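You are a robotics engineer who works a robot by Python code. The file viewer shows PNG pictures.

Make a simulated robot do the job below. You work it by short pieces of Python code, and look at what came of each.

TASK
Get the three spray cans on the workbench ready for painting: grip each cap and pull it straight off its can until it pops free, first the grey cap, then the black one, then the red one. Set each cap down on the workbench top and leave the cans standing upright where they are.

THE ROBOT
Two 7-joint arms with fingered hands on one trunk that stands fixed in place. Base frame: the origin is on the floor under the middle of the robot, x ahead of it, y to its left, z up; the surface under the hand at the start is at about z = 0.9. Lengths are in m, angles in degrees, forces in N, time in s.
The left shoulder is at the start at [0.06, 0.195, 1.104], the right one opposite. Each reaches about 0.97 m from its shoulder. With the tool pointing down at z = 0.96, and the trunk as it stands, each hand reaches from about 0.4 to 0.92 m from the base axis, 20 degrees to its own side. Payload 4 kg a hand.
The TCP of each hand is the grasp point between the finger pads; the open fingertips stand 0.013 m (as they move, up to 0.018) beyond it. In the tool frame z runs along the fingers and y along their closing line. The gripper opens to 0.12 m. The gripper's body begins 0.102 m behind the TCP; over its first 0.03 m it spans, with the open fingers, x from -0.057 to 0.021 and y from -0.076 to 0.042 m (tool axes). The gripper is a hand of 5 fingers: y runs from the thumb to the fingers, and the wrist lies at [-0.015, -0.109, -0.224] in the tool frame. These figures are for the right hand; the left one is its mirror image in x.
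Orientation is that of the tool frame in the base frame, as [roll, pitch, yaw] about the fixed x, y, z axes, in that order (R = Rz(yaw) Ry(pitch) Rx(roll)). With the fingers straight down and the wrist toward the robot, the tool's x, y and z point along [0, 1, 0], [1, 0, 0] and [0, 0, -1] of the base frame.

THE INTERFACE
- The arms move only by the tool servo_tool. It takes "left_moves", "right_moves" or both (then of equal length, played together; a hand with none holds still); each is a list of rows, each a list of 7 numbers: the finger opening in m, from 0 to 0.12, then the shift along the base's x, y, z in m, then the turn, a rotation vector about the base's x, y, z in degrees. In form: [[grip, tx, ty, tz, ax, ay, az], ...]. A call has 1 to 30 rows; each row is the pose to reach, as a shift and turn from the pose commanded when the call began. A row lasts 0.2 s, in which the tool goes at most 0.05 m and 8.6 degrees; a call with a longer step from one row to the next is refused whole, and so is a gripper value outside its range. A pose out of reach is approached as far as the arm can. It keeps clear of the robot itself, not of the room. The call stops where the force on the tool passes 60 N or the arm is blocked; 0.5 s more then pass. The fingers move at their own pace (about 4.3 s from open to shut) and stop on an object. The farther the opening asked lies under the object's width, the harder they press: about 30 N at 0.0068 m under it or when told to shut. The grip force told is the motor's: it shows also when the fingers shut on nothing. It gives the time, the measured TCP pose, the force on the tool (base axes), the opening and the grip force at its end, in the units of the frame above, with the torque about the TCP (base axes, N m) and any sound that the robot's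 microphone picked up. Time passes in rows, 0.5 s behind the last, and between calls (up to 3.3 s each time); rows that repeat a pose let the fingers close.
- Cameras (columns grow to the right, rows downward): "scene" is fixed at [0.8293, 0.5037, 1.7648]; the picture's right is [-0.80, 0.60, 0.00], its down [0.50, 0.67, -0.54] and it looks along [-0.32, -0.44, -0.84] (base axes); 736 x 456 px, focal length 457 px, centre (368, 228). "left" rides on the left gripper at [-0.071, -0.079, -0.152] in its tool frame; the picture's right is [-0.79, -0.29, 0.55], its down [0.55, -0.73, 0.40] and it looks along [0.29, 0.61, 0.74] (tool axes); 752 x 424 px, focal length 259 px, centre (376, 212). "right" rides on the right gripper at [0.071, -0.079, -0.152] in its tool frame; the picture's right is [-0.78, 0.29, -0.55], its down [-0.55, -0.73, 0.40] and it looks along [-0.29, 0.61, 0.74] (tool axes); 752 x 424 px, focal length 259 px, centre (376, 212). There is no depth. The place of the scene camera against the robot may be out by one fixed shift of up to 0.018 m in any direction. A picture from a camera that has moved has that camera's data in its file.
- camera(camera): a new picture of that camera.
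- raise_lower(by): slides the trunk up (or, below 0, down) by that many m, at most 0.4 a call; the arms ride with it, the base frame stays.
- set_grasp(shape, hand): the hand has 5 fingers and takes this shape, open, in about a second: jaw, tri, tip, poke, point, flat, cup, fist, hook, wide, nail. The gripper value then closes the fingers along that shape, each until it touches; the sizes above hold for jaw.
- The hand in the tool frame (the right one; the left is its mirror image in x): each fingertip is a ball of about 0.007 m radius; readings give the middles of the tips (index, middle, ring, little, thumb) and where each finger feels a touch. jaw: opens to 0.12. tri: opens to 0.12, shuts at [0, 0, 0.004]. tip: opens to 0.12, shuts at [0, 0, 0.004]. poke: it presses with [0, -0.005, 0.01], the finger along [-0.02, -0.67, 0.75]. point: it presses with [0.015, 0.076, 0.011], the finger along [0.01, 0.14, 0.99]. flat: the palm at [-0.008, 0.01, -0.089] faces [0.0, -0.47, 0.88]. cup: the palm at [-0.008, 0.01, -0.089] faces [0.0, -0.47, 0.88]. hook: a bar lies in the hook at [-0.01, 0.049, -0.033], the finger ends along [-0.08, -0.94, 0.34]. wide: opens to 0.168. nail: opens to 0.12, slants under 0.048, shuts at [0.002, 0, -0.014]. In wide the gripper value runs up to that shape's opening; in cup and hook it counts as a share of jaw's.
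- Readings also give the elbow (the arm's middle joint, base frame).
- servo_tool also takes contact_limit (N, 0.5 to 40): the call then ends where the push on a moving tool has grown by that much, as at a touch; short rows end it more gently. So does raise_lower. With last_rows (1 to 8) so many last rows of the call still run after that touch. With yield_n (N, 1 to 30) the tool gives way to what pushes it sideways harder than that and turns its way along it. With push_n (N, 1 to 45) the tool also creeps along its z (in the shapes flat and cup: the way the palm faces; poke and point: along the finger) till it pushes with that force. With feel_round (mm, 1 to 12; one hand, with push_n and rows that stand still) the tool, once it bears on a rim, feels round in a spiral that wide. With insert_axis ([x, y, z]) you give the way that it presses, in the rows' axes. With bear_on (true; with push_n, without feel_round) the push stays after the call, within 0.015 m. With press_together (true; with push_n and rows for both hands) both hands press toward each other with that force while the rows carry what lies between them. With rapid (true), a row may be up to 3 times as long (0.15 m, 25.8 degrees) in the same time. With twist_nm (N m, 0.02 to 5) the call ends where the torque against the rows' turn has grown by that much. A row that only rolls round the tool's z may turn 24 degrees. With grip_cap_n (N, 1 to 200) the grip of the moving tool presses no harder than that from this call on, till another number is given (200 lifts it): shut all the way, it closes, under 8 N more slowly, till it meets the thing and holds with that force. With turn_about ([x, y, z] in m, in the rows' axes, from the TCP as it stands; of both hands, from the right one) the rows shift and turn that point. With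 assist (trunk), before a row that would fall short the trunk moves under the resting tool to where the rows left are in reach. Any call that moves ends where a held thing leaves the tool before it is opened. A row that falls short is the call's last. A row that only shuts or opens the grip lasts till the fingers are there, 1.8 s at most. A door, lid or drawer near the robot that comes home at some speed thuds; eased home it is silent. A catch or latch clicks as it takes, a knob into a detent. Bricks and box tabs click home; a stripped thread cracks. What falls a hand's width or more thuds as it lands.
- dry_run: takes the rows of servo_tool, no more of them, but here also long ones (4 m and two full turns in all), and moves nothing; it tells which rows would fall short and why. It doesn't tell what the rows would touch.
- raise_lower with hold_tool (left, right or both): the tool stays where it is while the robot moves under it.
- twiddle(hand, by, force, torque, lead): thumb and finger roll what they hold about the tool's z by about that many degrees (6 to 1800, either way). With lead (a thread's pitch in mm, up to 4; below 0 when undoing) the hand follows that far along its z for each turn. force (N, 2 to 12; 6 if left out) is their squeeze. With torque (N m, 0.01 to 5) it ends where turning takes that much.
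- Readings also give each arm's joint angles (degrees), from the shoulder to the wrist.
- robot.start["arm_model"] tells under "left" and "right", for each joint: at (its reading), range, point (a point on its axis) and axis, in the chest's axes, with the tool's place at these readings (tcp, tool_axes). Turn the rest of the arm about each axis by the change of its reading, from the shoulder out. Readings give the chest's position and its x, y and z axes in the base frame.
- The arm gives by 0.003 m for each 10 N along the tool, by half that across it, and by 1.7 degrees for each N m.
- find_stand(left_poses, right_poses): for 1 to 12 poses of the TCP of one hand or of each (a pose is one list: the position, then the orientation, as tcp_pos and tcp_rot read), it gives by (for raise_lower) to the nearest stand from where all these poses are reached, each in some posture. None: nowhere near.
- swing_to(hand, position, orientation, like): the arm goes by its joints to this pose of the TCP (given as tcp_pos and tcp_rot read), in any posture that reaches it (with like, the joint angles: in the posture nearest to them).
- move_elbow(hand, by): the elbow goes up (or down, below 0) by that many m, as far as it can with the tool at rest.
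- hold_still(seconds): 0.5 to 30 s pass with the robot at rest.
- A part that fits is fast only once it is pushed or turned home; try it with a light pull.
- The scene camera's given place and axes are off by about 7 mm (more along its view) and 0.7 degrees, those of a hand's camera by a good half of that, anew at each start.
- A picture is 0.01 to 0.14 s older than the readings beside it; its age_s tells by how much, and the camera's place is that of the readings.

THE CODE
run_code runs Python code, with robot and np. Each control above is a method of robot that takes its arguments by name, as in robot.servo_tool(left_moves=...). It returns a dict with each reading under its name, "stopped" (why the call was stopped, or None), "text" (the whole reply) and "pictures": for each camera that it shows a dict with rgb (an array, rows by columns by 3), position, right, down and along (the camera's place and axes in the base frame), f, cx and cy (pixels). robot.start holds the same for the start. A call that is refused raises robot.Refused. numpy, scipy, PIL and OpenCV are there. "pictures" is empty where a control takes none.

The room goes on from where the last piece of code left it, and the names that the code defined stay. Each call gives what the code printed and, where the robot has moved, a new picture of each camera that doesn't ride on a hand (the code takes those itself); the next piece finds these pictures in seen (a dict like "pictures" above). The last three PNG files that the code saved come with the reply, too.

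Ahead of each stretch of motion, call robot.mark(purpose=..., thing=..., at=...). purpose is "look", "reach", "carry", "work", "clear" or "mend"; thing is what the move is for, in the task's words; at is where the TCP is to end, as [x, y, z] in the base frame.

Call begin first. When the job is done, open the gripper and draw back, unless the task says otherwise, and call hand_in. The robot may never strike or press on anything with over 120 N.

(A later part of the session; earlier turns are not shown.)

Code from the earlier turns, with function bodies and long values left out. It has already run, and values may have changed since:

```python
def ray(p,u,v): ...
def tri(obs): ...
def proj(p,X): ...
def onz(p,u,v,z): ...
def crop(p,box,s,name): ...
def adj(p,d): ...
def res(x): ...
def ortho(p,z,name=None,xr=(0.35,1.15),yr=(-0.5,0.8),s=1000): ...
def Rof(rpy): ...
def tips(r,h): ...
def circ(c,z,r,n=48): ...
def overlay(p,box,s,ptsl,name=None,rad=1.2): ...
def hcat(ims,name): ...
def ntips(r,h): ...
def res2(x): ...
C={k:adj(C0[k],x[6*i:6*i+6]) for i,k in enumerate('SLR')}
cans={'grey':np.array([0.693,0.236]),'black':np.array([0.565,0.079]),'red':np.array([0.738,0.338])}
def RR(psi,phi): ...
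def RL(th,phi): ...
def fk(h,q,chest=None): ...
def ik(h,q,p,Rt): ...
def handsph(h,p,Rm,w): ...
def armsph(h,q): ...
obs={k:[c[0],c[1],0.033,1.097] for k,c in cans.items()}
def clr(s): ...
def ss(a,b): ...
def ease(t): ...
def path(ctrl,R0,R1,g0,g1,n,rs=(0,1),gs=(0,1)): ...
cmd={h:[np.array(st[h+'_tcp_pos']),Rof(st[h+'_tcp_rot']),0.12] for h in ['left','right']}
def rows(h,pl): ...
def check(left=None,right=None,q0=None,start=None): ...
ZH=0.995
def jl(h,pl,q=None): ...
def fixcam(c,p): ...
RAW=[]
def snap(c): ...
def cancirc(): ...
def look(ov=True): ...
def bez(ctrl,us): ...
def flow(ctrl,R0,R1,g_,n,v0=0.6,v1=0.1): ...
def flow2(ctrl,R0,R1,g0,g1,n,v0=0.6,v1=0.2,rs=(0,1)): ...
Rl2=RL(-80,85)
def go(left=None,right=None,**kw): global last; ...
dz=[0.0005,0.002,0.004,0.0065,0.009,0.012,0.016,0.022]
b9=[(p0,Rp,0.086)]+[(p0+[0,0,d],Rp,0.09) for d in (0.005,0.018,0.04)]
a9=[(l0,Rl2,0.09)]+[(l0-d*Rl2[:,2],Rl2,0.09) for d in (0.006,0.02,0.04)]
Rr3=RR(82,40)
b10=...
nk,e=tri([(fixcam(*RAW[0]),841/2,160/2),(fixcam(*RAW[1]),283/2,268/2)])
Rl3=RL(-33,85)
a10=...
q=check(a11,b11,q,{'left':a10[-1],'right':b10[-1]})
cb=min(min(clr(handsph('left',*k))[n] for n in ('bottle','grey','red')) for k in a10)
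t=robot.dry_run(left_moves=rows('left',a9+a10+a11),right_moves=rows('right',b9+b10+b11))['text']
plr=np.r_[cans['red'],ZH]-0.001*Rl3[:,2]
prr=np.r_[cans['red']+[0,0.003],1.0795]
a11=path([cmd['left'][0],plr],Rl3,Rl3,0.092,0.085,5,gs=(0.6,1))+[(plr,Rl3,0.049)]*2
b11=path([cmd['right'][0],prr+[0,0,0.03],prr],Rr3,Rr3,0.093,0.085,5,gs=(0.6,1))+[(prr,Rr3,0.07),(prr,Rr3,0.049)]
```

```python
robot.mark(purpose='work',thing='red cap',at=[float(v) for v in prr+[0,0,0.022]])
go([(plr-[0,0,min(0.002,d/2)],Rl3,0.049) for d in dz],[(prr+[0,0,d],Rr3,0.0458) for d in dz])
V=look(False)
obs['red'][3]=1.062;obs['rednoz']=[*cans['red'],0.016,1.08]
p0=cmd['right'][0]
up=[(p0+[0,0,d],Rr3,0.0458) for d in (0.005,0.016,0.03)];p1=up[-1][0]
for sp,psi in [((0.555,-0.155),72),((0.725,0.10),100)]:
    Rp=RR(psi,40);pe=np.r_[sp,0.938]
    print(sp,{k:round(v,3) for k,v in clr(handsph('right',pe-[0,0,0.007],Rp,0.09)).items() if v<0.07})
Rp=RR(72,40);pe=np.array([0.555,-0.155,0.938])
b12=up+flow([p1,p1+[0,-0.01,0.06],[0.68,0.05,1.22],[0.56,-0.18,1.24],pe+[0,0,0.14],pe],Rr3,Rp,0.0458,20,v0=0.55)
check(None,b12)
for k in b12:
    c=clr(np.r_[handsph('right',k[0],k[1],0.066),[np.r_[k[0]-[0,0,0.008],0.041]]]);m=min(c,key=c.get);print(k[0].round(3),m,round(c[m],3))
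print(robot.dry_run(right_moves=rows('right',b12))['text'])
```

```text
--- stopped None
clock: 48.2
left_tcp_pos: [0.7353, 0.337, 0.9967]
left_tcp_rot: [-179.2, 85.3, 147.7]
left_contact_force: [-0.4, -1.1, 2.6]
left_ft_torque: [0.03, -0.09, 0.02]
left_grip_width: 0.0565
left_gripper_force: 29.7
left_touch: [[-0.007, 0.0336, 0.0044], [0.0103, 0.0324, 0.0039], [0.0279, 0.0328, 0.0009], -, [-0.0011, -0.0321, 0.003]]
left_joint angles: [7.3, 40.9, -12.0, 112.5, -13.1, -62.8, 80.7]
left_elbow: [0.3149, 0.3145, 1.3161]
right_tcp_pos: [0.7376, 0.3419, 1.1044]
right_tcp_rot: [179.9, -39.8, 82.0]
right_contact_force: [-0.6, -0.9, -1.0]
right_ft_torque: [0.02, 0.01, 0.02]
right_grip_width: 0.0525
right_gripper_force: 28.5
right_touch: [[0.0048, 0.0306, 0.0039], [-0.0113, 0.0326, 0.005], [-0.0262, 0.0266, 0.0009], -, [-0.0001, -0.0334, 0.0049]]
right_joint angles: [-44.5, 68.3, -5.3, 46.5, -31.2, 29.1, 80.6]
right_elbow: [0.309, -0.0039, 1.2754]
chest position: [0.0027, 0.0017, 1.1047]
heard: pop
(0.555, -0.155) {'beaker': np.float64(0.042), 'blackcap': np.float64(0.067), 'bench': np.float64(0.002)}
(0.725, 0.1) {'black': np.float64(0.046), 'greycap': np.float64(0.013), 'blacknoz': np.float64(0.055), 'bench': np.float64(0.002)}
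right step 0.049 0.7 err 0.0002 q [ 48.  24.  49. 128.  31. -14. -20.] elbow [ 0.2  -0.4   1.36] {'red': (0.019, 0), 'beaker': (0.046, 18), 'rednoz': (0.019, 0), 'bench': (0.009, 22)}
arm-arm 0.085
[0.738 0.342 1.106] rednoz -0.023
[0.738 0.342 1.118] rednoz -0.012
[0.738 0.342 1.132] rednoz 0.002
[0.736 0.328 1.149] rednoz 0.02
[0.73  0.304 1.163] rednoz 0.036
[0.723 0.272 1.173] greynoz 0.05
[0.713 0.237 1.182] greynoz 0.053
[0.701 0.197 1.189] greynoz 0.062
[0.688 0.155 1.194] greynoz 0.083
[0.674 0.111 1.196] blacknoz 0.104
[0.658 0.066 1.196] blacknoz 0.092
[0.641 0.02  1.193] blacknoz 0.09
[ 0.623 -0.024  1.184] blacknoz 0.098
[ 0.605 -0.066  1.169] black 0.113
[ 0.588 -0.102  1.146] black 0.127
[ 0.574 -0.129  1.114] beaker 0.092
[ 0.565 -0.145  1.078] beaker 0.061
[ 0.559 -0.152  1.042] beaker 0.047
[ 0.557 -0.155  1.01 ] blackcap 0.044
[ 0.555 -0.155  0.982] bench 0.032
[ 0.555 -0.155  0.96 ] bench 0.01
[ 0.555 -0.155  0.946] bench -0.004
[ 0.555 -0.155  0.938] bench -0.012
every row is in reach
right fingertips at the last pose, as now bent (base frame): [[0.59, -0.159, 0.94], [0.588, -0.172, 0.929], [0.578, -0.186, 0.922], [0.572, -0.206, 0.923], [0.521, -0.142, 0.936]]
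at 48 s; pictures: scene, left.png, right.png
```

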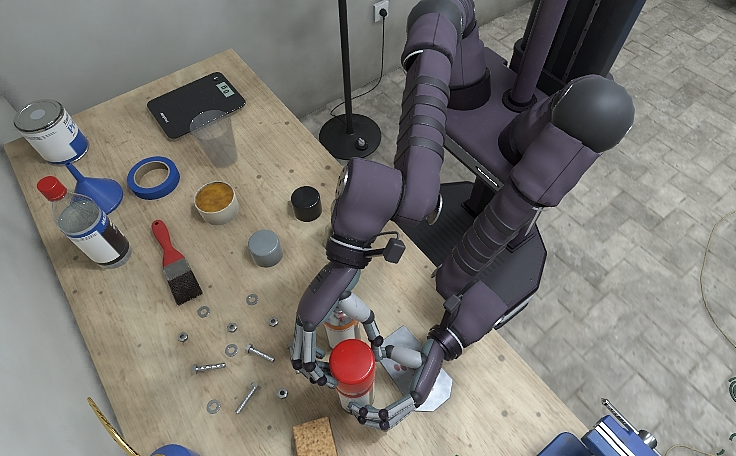

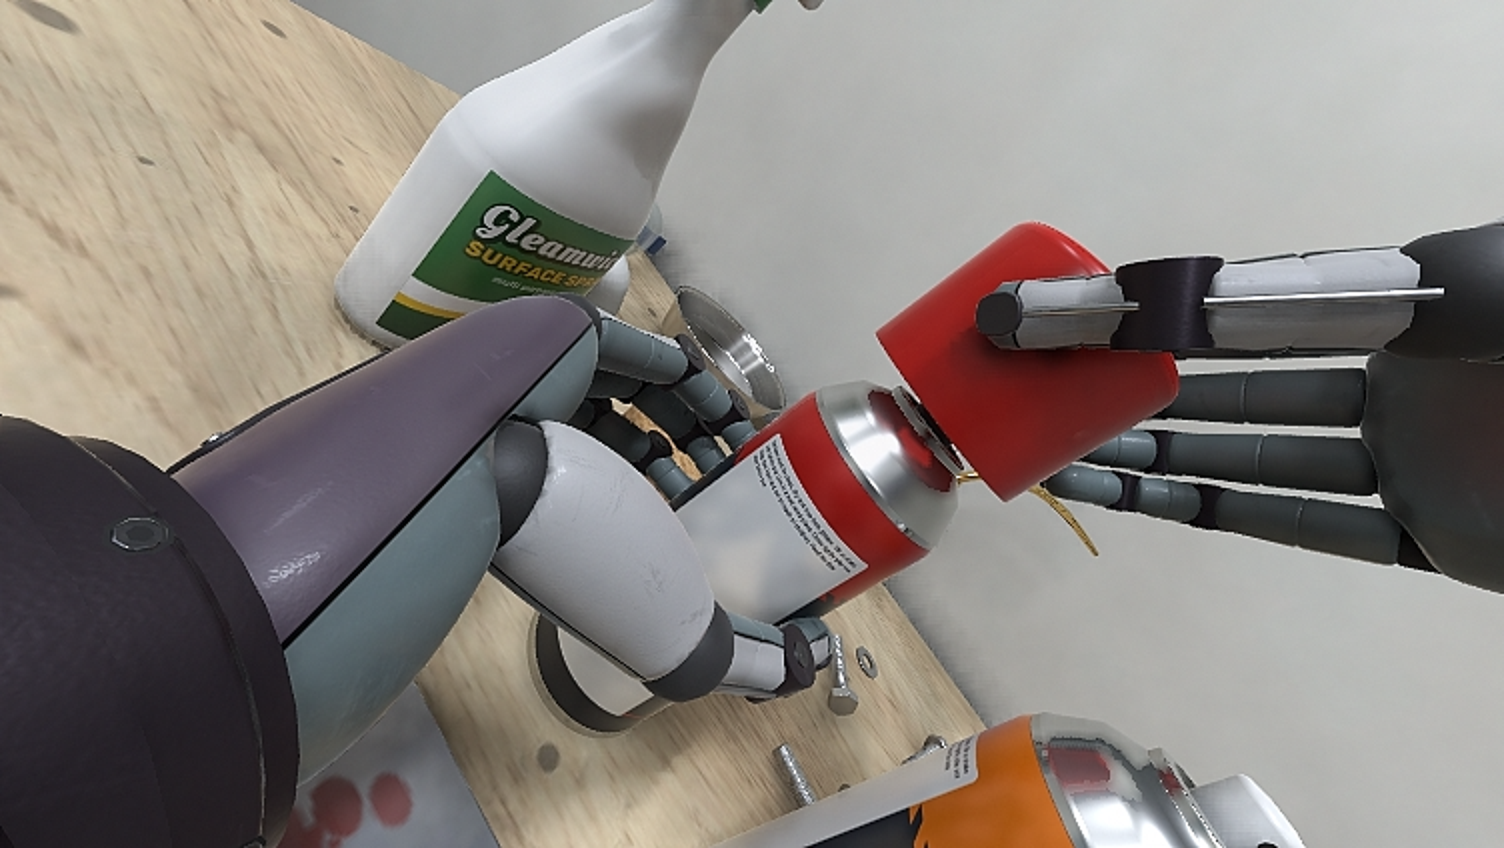

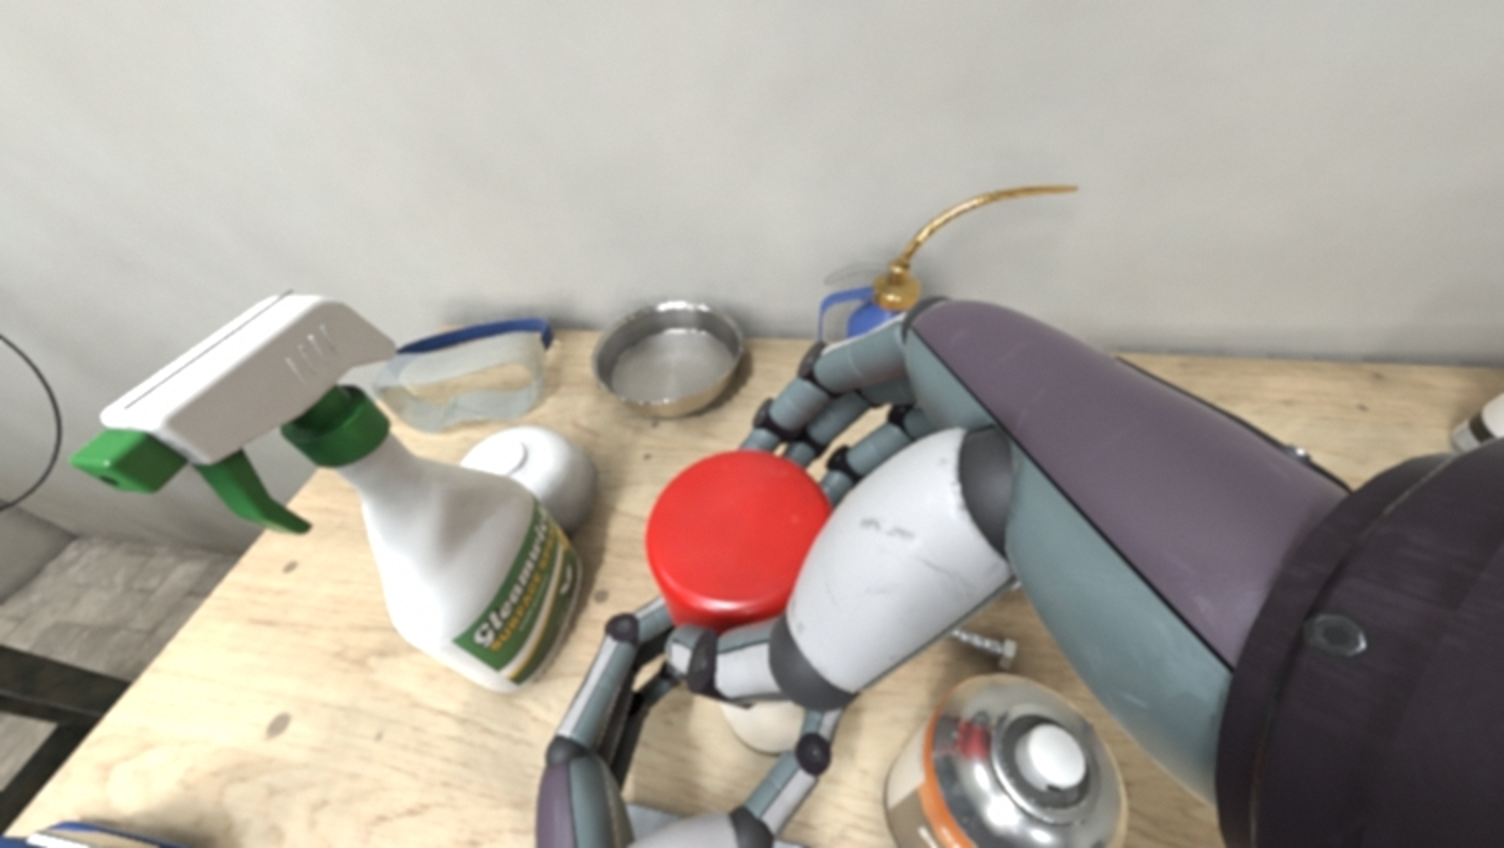

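```python
obs.update(nutA=[0.785,0.128,0.011,0.91],washA=[0.794,0.06,0.013,0.904],boltA=[0.782,0.19,0.012,0.917])
out=[]
for x_ in (0.70,0.71,0.72):
  for y_ in (0.105,0.115,0.125):
    for psi in (75,85,95,105):
        c=clr(handsph('right',np.array([x_,y_,0.931]),RR(psi,40),0.085));c.pop('bench')
        out.append((round(min(c.values()),3),x_,y_,psi,{k:round(float(v),3) for k,v in c.items() if v<0.06}))
for o in sorted(out,key=lambda o:-o[0])[:8]: print(o)
for psi in (80,88):
    Rp=RR(psi,40);pe=np.array([0.54,-0.145,0.938])
    b12=up+flow([p1,p1+[0,-0.01,0.06],[0.68,0.05,1.22],[0.55,-0.17,1.22],pe+[0,0,0.14],pe],Rr3,Rp,0.0458,21,v0=0.55)
    check(None,b12)
```

```text
(np.float64(0.013), 0.7, 0.115, 105, {'black': 0.027, 'greycap': 0.013, 'blacknoz': 0.034, 'nutA': 0.017, 'washA': 0.016, 'boltA': 0.046})
(np.float64(0.012), 0.7, 0.125, 105, {'black': 0.025, 'greycap': 0.017, 'blacknoz': 0.031, 'nutA': 0.012, 'washA': 0.02, 'boltA': 0.038})
(np.float64(0.011), 0.7, 0.125, 95, {'black': 0.016, 'greycap': 0.011, 'blacknoz': 0.02, 'nutA': 0.018, 'washA': 0.017, 'boltA': 0.043})
(np.float64(0.01), 0.71, 0.105, 105, {'black': 0.038, 'greycap': 0.012, 'blacknoz': 0.047, 'nutA': 0.013, 'washA': 0.01, 'boltA': 0.05})
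(np.float64(0.01), 0.71, 0.115, 105, {'black': 0.035, 'greycap': 0.016, 'blacknoz': 0.043, 'nutA': 0.01, 'washA': 0.013, 'boltA': 0.041})
(np.float64(0.009), 0.71, 0.125, 95, {'black': 0.023, 'greycap': 0.013, 'blacknoz': 0.03, 'nutA': 0.009, 'washA': 0.014, 'boltA': 0.038})
(np.float64(0.008), 0.7, 0.105, 105, {'black': 0.03, 'greycap': 0.008, 'blacknoz': 0.038, 'nutA': 0.021, 'washA': 0.013, 'boltA': 0.054})
(np.float64(0.008), 0.71, 0.115, 95, {'black': 0.024, 'greycap': 0.008, 'blacknoz': 0.031, 'nutA': 0.011, 'washA': 0.012, 'boltA': 0.047})
right step 0.046 0.1 err 0.0002 q [ 30.  21.  17. 122.  96.  15. -91.] elbow [ 0.2  -0.37  1.38] {'red': (0.019, 0), 'blackcap': (0.045, 21), 'rednoz': (0.019, 0), 'bench': (0.009, 23)}
arm-arm 0.085
right step 0.046 0.4 err 0.0002 q [ 34.  23.  25. 118.  67.  15. -67.] elbow [ 0.21 -0.38  1.37] {'red': (0.019, 0), 'beaker': (0.057, 19), 'blackcap': (0.039, 22), 'rednoz': (0.019, 0), 'bench': (0.009, 23)}
arm-arm 0.085
at 48 s; pictures: none, as the robot has not moved
```

```python
Rp=RR(82,40);pe=np.array([0.55,-0.15,0.938])
b12=up+flow([p1,p1+[0,-0.01,0.055],[0.72,0.03,1.18],[0.56,-0.15,1.10],pe+[0,0,0.07],pe],Rr3,Rp,0.0458,19,v0=0.55)
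check(None,b12);jl('right',b12)
for k in b12:
    c=clr(np.r_[handsph('right',k[0],k[1],0.066),[np.r_[k[0]-[0,0,0.008],0.041]]]);c.pop('bench');m=min(c,key=c.get);print(k[0].round(3),m,round(c[m],3))
print(robot.dry_run(right_moves=rows('right',b12))['text'])
overlay(C['S'],(170,90,330,240),6,[circ(obs['beaker'],z,r_) for z,r_ in ((0.9,0.03),(1.04,0.048))]+[circ(obs['cup'],z,0.043) for z in (0.9,0.97)]+[circ(pe,0.9,0.032)],'a.png');
```

```text
right step 0.046 0.0 err 0.0001 q [ 40.  22.  39. 133. -13. -11.  19.] elbow [ 0.2  -0.38  1.37] {'red': (0.019, 0), 'beaker': (0.052, 18), 'blackcap': (0.049, 21), 'rednoz': (0.019, 0), 'bench': (0.009, 21)}
arm-arm 0.085
[0.738 0.342 1.106] [-44.  69.  -5.  46. -31.  29.  80.] 0.000 wrist [0.61 0.2  1.27] elb [ 0.31 -0.    1.27]
[0.738 0.342 1.118] [-44.  69.  -4.  44. -31.  31.  80.] 0.000 wrist [0.61 0.2  1.28] elb [ 0.31 -0.    1.27]
[0.738 0.342 1.132] [-44.  69.  -2.  41. -32.  34.  78.] 0.000 wrist [0.61 0.2  1.29] elb [ 0.31 -0.    1.27]
[0.737 0.327 1.147] [-44.  66.  -2.  45. -31.  34.  78.] 0.000 wrist [0.61 0.19 1.31] elb [ 0.31 -0.02  1.29]
[0.734 0.302 1.155] [-43.  60.  -4.  53. -30.  31.  77.] 0.000 wrist [0.6  0.16 1.32] elb [ 0.3  -0.04  1.32]
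[0.729 0.27  1.16 ] [-43.  54.  -6.  61. -28.  27.  76.] 0.000 wrist [0.6  0.13 1.32] elb [ 0.29 -0.06  1.34]
[0.722 0.234 1.162] [-42.  49.  -7.  70. -28.  24.  75.] 0.000 wrist [0.59 0.1  1.32] elb [ 0.28 -0.08  1.36]
[0.713 0.195 1.161] [-41.  43.  -8.  78. -27.  20.  73.] 0.000 wrist [0.58 0.06 1.32] elb [ 0.27 -0.11  1.38]
[0.701 0.155 1.157] [-40.  37.  -9.  86. -26.  17.  71.] 0.000 wrist [0.57 0.02 1.32] elb [ 0.25 -0.14  1.4 ]
[0.688 0.113 1.151] [-37.  32.  -9.  93. -26.  14.  68.] 0.000 wrist [ 0.56 -0.03  1.31] elb [ 0.24 -0.17  1.41]
[0.673 0.071 1.143] [-34.  27.  -8. 100. -25.  12.  65.] 0.000 wrist [ 0.54 -0.07  1.3 ] elb [ 0.22 -0.2   1.42]
[0.656 0.029 1.131] [-29.  22.  -6. 106. -24.   9.  60.] 0.000 wrist [ 0.53 -0.11  1.29] elb [ 0.21 -0.23  1.43]
[ 0.638 -0.01   1.117] [-22.  18.  -1. 112. -22.   7.  55.] 0.000 wrist [ 0.51 -0.15  1.28] elb [ 0.19 -0.26  1.43]
[ 0.62  -0.046  1.101] [-11.  14.   7. 117. -20.   6.  49.] 0.000 wrist [ 0.49 -0.18  1.26] elb [ 0.18 -0.28  1.43]
[ 0.602 -0.079  1.081] [  5.  12.  19. 121. -16.   4.  41.] 0.000 wrist [ 0.47 -0.22  1.24] elb [ 0.17 -0.31  1.42]
[ 0.585 -0.106  1.058] [ 23.  11.  33. 124. -13.   3.  34.] 0.000 wrist [ 0.46 -0.24  1.22] elb [ 0.16 -0.33  1.42]
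[ 0.57  -0.127  1.033] [ 37.  13.  44. 127. -11.   0.  28.] 0.000 wrist [ 0.44 -0.27  1.19] elb [ 0.16 -0.35  1.41]
[ 0.559 -0.141  1.006] [ 43.  15.  48. 130. -12.  -3.  26.] 0.000 wrist [ 0.43 -0.28  1.17] elb [ 0.16 -0.36  1.4 ]
[ 0.553 -0.147  0.981] [ 44.  17.  46. 132. -13.  -6.  24.] 0.000 wrist [ 0.42 -0.29  1.14] elb [ 0.17 -0.37  1.39]
[ 0.551 -0.15   0.96 ] [ 42.  19.  43. 132. -13.  -9.  22.] 0.000 wrist [ 0.42 -0.29  1.12] elb [ 0.18 -0.38  1.38]
[ 0.55  -0.15   0.945] [ 41.  21.  40. 133. -13. -11.  20.] 0.000 wrist [ 0.42 -0.29  1.11] elb [ 0.19 -0.38  1.38]
[ 0.55  -0.15   0.938] [ 40.  22.  39. 133. -13. -11.  19.] 0.000 wrist [ 0.42 -0.29  1.1 ] elb [ 0.2  -0.38  1.37]
[0.738 0.342 1.106] rednoz -0.023
[0.738 0.342 1.118] rednoz -0.012
[0.738 0.342 1.132] rednoz 0.002
[0.737 0.327 1.147] rednoz 0.018
[0.734 0.302 1.155] rednoz 0.03
[0.729 0.27  1.16 ] greynoz 0.038
[0.722 0.234 1.162] greynoz 0.034
[0.713 0.195 1.161] greynoz 0.037
[0.701 0.155 1.157] greynoz 0.055
[0.688 0.113 1.151] grey 0.081
[0.673 0.071 1.143] black 0.063
[0.656 0.029 1.131] black 0.053
[ 0.638 -0.01   1.117] black 0.054
[ 0.62  -0.046  1.101] black 0.067
[ 0.602 -0.079  1.081] blackcap 0.08
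[ 0.585 -0.106  1.058] blackcap 0.058
[ 0.57  -0.127  1.033] blackcap 0.041
[ 0.559 -0.141  1.006] blackcap 0.03
[ 0.553 -0.147  0.981] blackcap 0.025
[ 0.551 -0.15   0.96 ] blackcap 0.025
[ 0.55  -0.15   0.945] blackcap 0.025
[ 0.55  -0.15   0.938] blackcap 0.025
every row is in reach
right fingertips at the last pose, as now bent (base frame): [[0.585, -0.148, 0.94], [0.585, -0.161, 0.929], [0.578, -0.176, 0.922], [0.575, -0.197, 0.923], [0.514, -0.143, 0.936]]
at 48 s; pictures: scene, a.png
```

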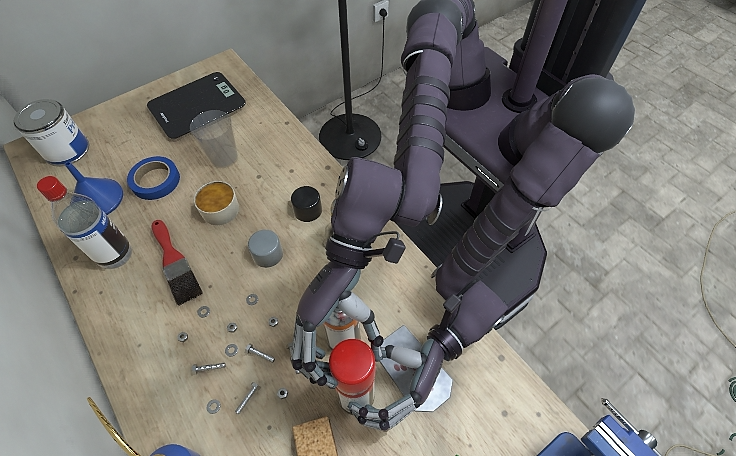

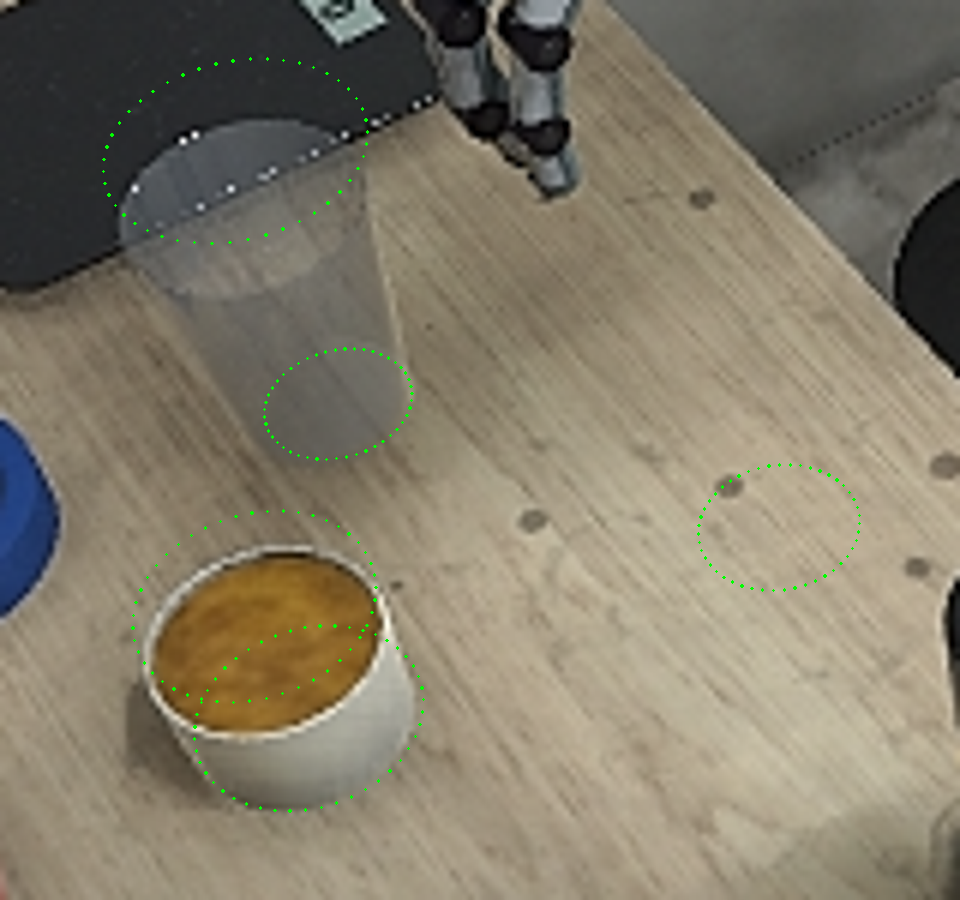

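```python
pe=np.array([0.55,-0.15,0.939])
b12=up+flow([p1,p1+[0,-0.01,0.055],[0.72,0.03,1.18],[0.56,-0.15,1.10],pe+[0,0,0.07],pe],Rr3,Rp,0.0458,22,v0=0.6)
robot.mark(purpose='carry',thing='red cap',at=[0.55,-0.15,0.932])
pl0=cmd['left'][0]
a12=[(pl0,Rl3,0.049 if i<5 else min(0.088,0.049+0.006*(i-4))) for i in range(len(b12))]
r=go(a12,b12)
if not r['stopped']:
    r=go(None,[(pe-[0,0,d],Rp,0.0458) for d in (0.0025,0.005,0.0065,0.008,0.0095,0.011,0.0125,0.014)],contact_limit=2.5)
V=look(False)
```

```text
--- stopped None
clock: 54.3
left_tcp_pos: [0.7368, 0.3362, 0.9954]
left_tcp_rot: [-178.2, 85.1, 148.6]
left_contact_force: [1.1, 0.8, 0.0]
left_ft_torque: [-0.05, 0.01, 0.0]
left_grip_width: 0.0888
left_gripper_force: 0.1
left_joint angles: [7.3, 40.9, -12.0, 112.4, -13.1, -62.6, 80.8]
left_elbow: [0.313, 0.3132, 1.3156]
right_tcp_pos: [0.5503, -0.1513, 0.9403]
right_tcp_rot: [179.9, -39.9, 82.1]
right_contact_force: [0.4, 0.0, -0.6]
right_ft_torque: [0.01, 0.01, 0.01]
right_grip_width: 0.0518
right_gripper_force: 26.4
right_touch: [[0.0054, 0.0315, 0.0032], [-0.0099, 0.0319, 0.0051], [-0.0265, 0.0273, 0.0007], -, [-0.0006, -0.033, 0.0049]]
right_joint angles: [42.7, 21.9, 42.4, 132.0, -9.6, -10.0, 15.8]
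right_elbow: [0.1911, -0.3858, 1.37]
chest position: [0.0022, 0.0007, 1.1039]
--- stopped stopped in row 7 (right hand): the force on the tool changed by as much as was asked; the commanded pose now lies on the row's line, as far along as the tool got
clock: 56.1
left_tcp_pos: [0.7369, 0.3362, 0.9952]
left_tcp_rot: [-178.2, 85.1, 148.6]
left_contact_force: [-0.6, -0.3, -0.1]
left_ft_torque: [0.0, -0.01, 0.0]
left_grip_width: 0.0888
left_gripper_force: 0.1
left_joint angles: [7.4, 40.9, -12.0, 112.4, -13.1, -62.5, 80.8]
left_elbow: [0.313, 0.3132, 1.3156]
right_tcp_pos: [0.5502, -0.1501, 0.9332]
right_tcp_rot: [179.7, -39.9, 82.2]
right_contact_force: [0.3, -0.3, 1.6]
right_ft_torque: [-0.03, -0.05, 0.01]
right_grip_width: 0.0519
right_gripper_force: 25.5
right_touch: [[0.0067, 0.0311, 0.0044], [-0.0106, 0.0317, 0.0046], [-0.0256, 0.027, 0.0019], -, [-0.0002, -0.0331, 0.004]]
right_joint angles: [41.5, 23.0, 40.9, 132.0, -9.2, -11.2, 14.9]
right_elbow: [0.1986, -0.3878, 1.3663]
chest position: [0.0022, 0.0008, 1.1039]
stopped in row 7 (right hand): the force on the tool changed by as much as was asked; the commanded pose now lies on the row's line, as far along as the tool got
at 56 s; pictures: scene, left.png, right.png
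```

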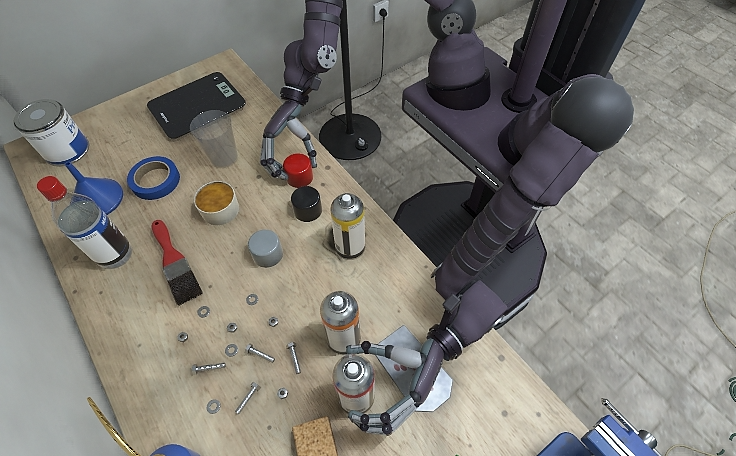

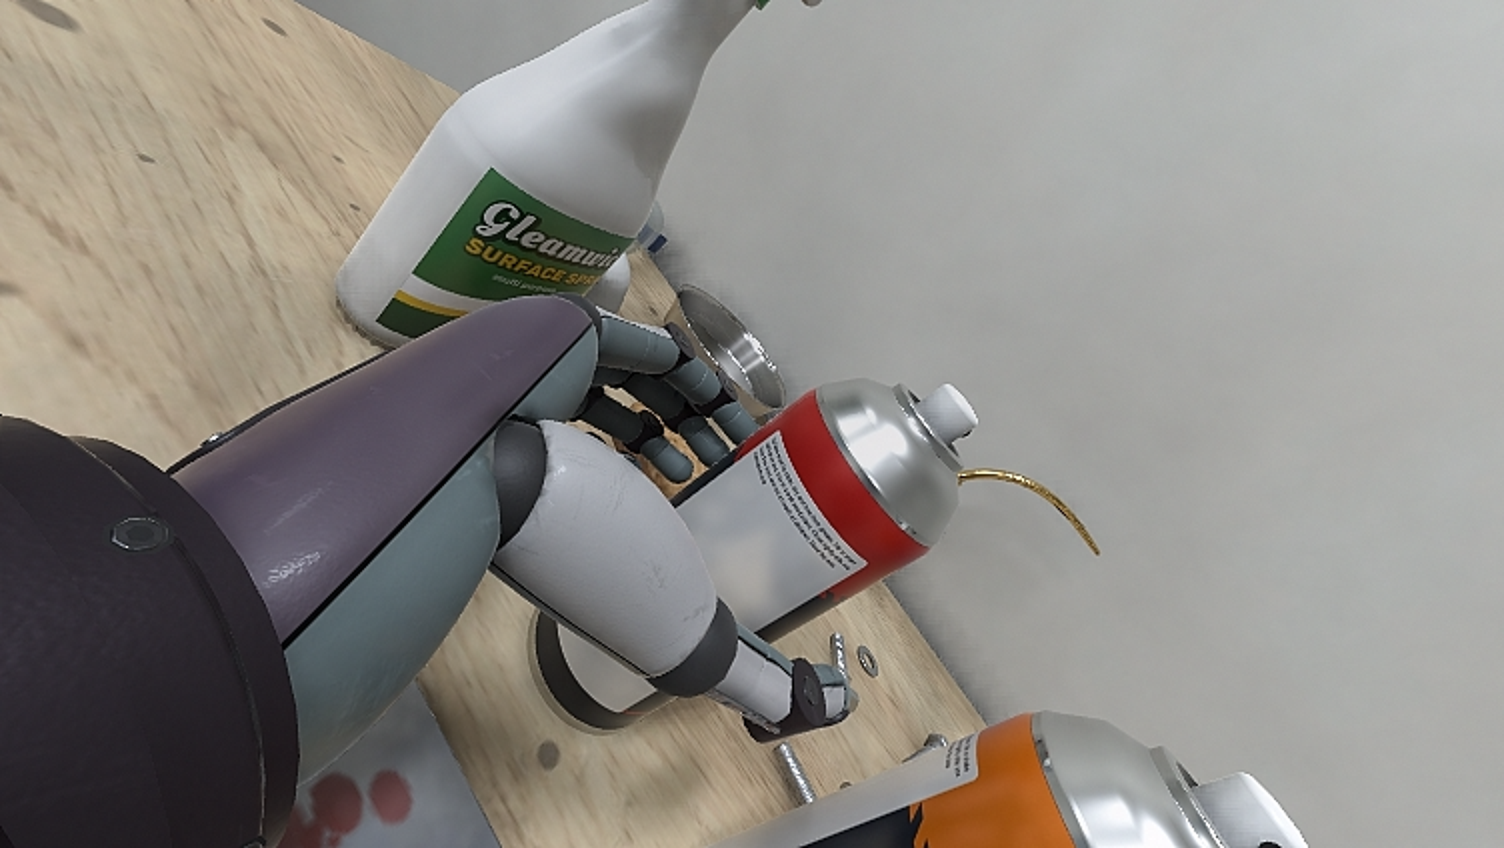

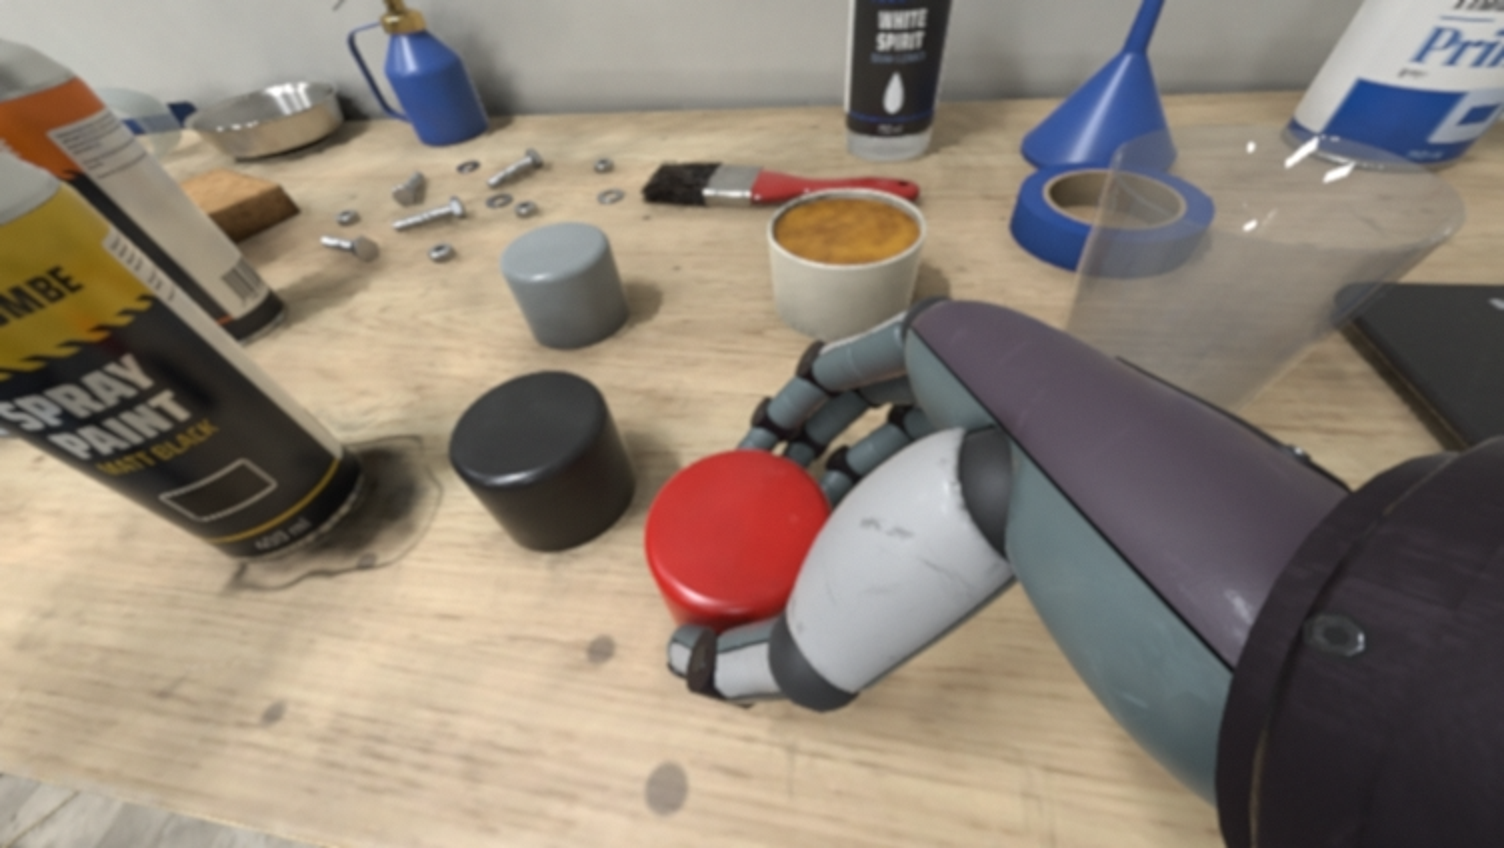

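```python
cmd['right']=[np.array([0.55,-0.15,0.9325]),Rp,0.0458]
obs['redcap']=[0.55,-0.152,0.032,0.952]
p0=cmd['right'][0];l0=cmd['left'][0];zl=Rl3[:,2]
a13=[(l0,Rl3,0.088)]+path([l0,l0-0.08*zl,[0.61,0.385,1.10]],Rl3,RL(-36,70),0.088,0.10,10,rs=(0.4,1),gs=(0.5,1))
b13=[(p0,Rp,0.086)]+path([p0,p0+[0,-0.005,0.09],[0.54,-0.17,1.11]],Rp,Rp,0.088,0.10,10)
check(a13,b13)
cl_=[clr(handsph('left',*k)) for k in a13];m=min(min(c['bottle'],c['grey']) for c in cl_);m2=min(c['red'] for c in cl_)
t=robot.dry_run(left_moves=rows('left',a13),right_moves=rows('right',b13))['text'];print(m,m2,t[:40])
if m>0.015 and m2>0.007 and t.startswith('every'):
    robot.mark(purpose='clear',thing='red cap and its spray can',at=[0.54,-0.17,1.11])
    go(a13,b13)
    V=look(False)
    Sx=snap('scene')
    hcat([overlay(C['S'],(0,40,500,456),2,[]),overlay(Sx,(0,40,500,456),2,[])],'cmp.png')
```

```text
left step 0.027 3.7 err 0.0002 q [  4.   7. -20. 131. -27. -37.  78.] elbow [0.14 0.33 1.42] {'grey': (0.02, 0), 'red': (0.008, 0), 'bottle': (0.032, 2), 'greynoz': (0.037, 0), 'rednoz': (0.026, 0), 'bench': (0.038, 0)}
right step 0.027 0.0 err 0.0002 q [105.   9. 112. 124.  -2.  16.  19.] elbow [ 0.08 -0.36  1.42] {'beaker': (0.044, 6), 'blackcap': (0.051, 0), 'redcap': (0.009, 0), 'bench': (0.004, 0)}
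arm-arm 0.279
0.019739506094401692 0.008190269184323199 every row is in reach
left fingertips at
--- stopped None
clock: 59.7
left_tcp_pos: [0.6088, 0.3814, 1.1034]
left_tcp_rot: [-179.5, 70.2, 144.2]
left_contact_force: [0.1, 0.9, 0.7]
left_ft_torque: [-0.02, 0.01, -0.03]
left_grip_width: 0.1001
left_gripper_force: 0.0
left_joint angles: [5.0, 5.4, -18.2, 131.8, -26.5, -36.0, 77.2]
left_elbow: [0.1255, 0.329, 1.426]
right_tcp_pos: [0.5404, -0.1686, 1.1114]
right_tcp_rot: [180.0, -39.9, 82.0]
right_contact_force: [-0.1, 0.3, 0.1]
right_ft_torque: [0.02, -0.02, 0.02]
right_grip_width: 0.0991
right_gripper_force: 0.1
right_joint angles: [106.7, 8.7, 114.0, 123.6, -0.3, 16.6, 18.3]
right_elbow: [0.0801, -0.359, 1.418]
chest position: [0.0007, 0.0008, 1.1034]
at 60 s; pictures: scene, left.png, right.png, cmp.png
```

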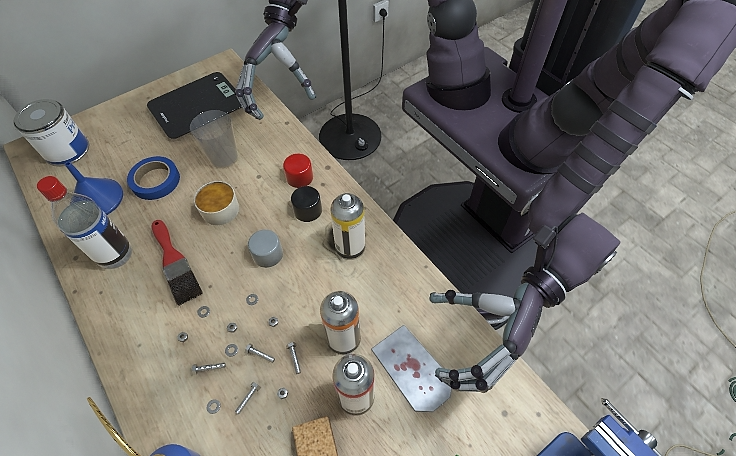

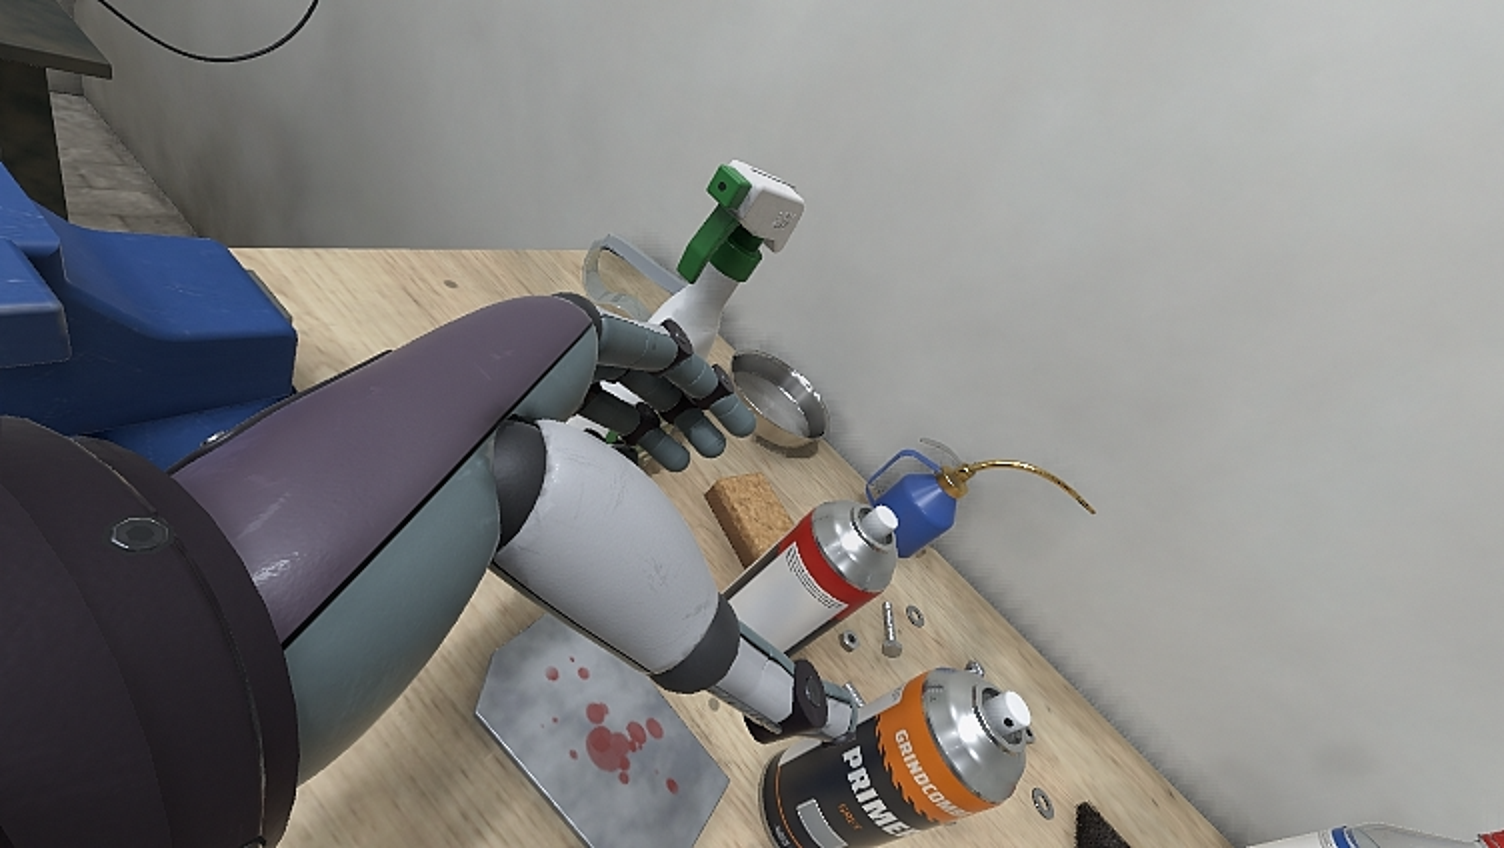

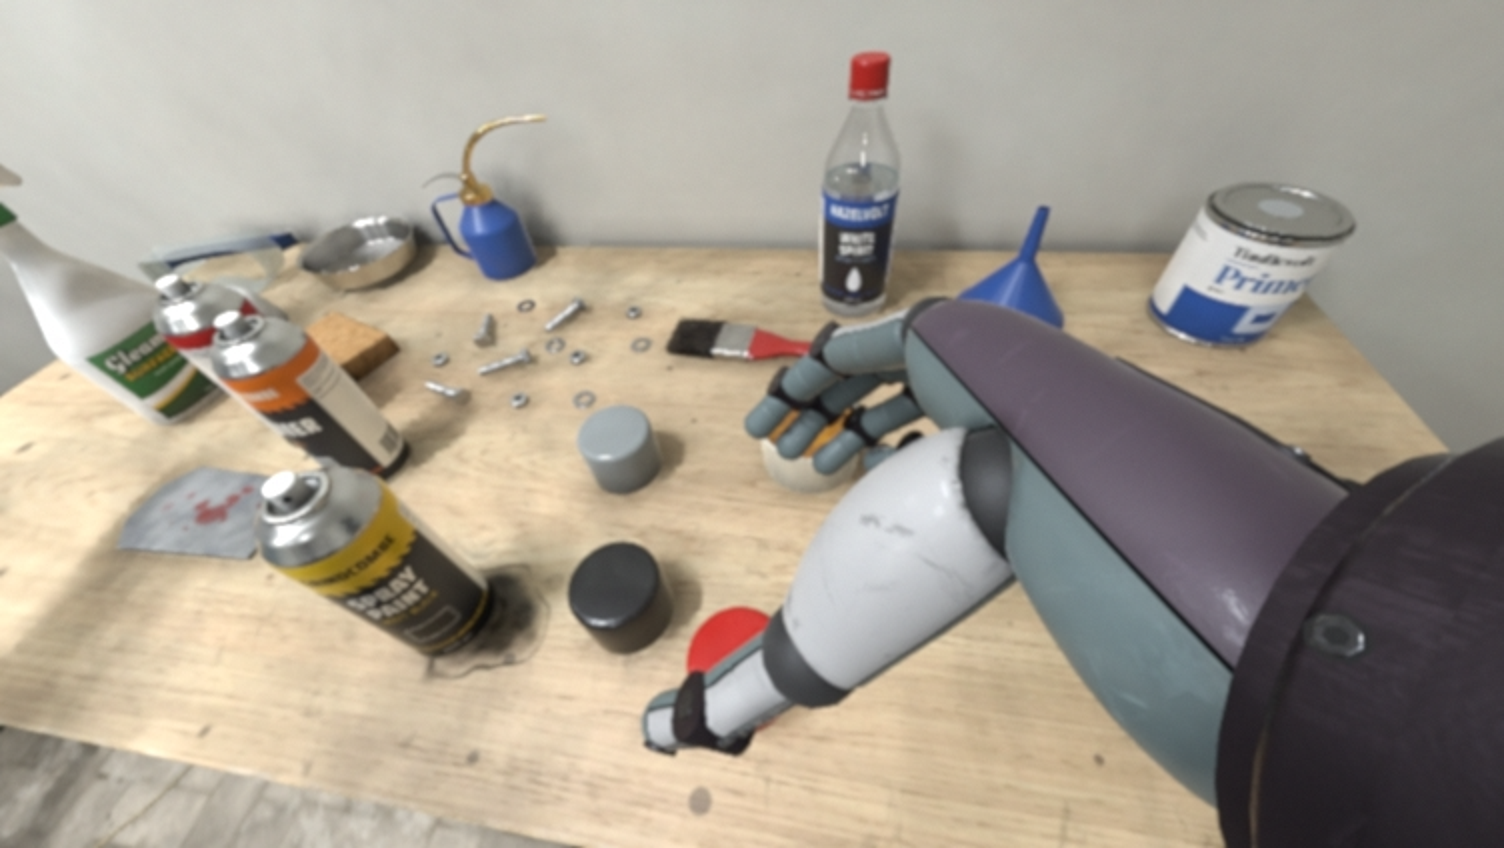

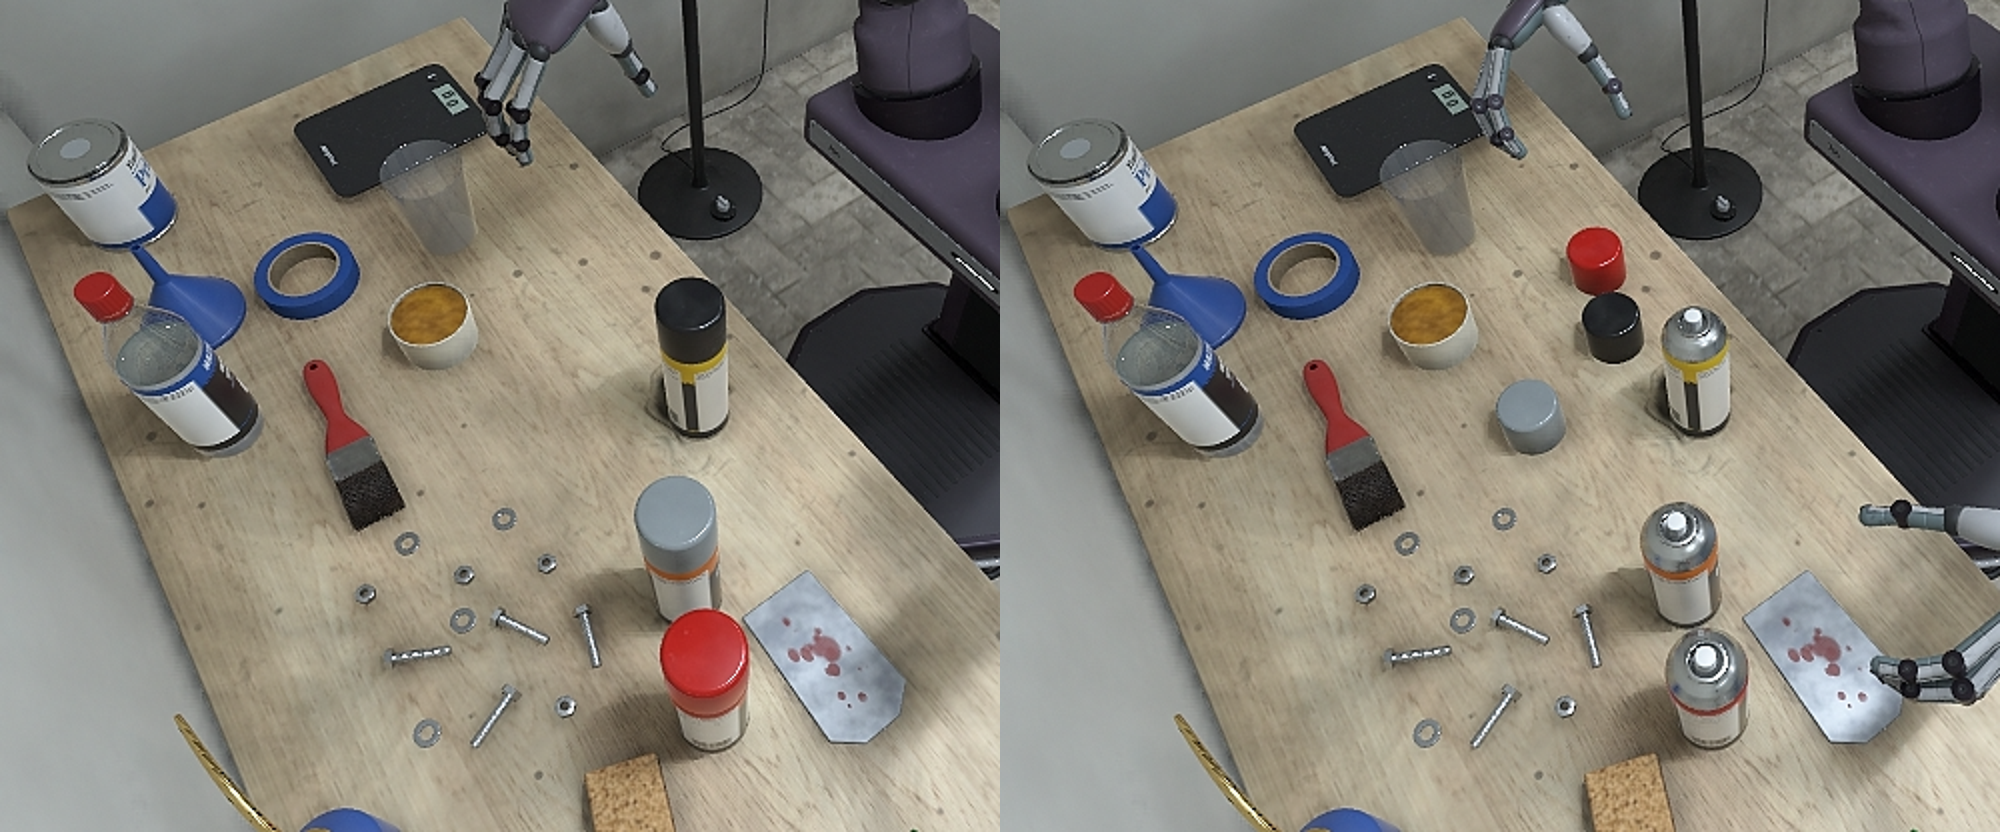

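Request:
hand_in()

```text
Handed in.
```

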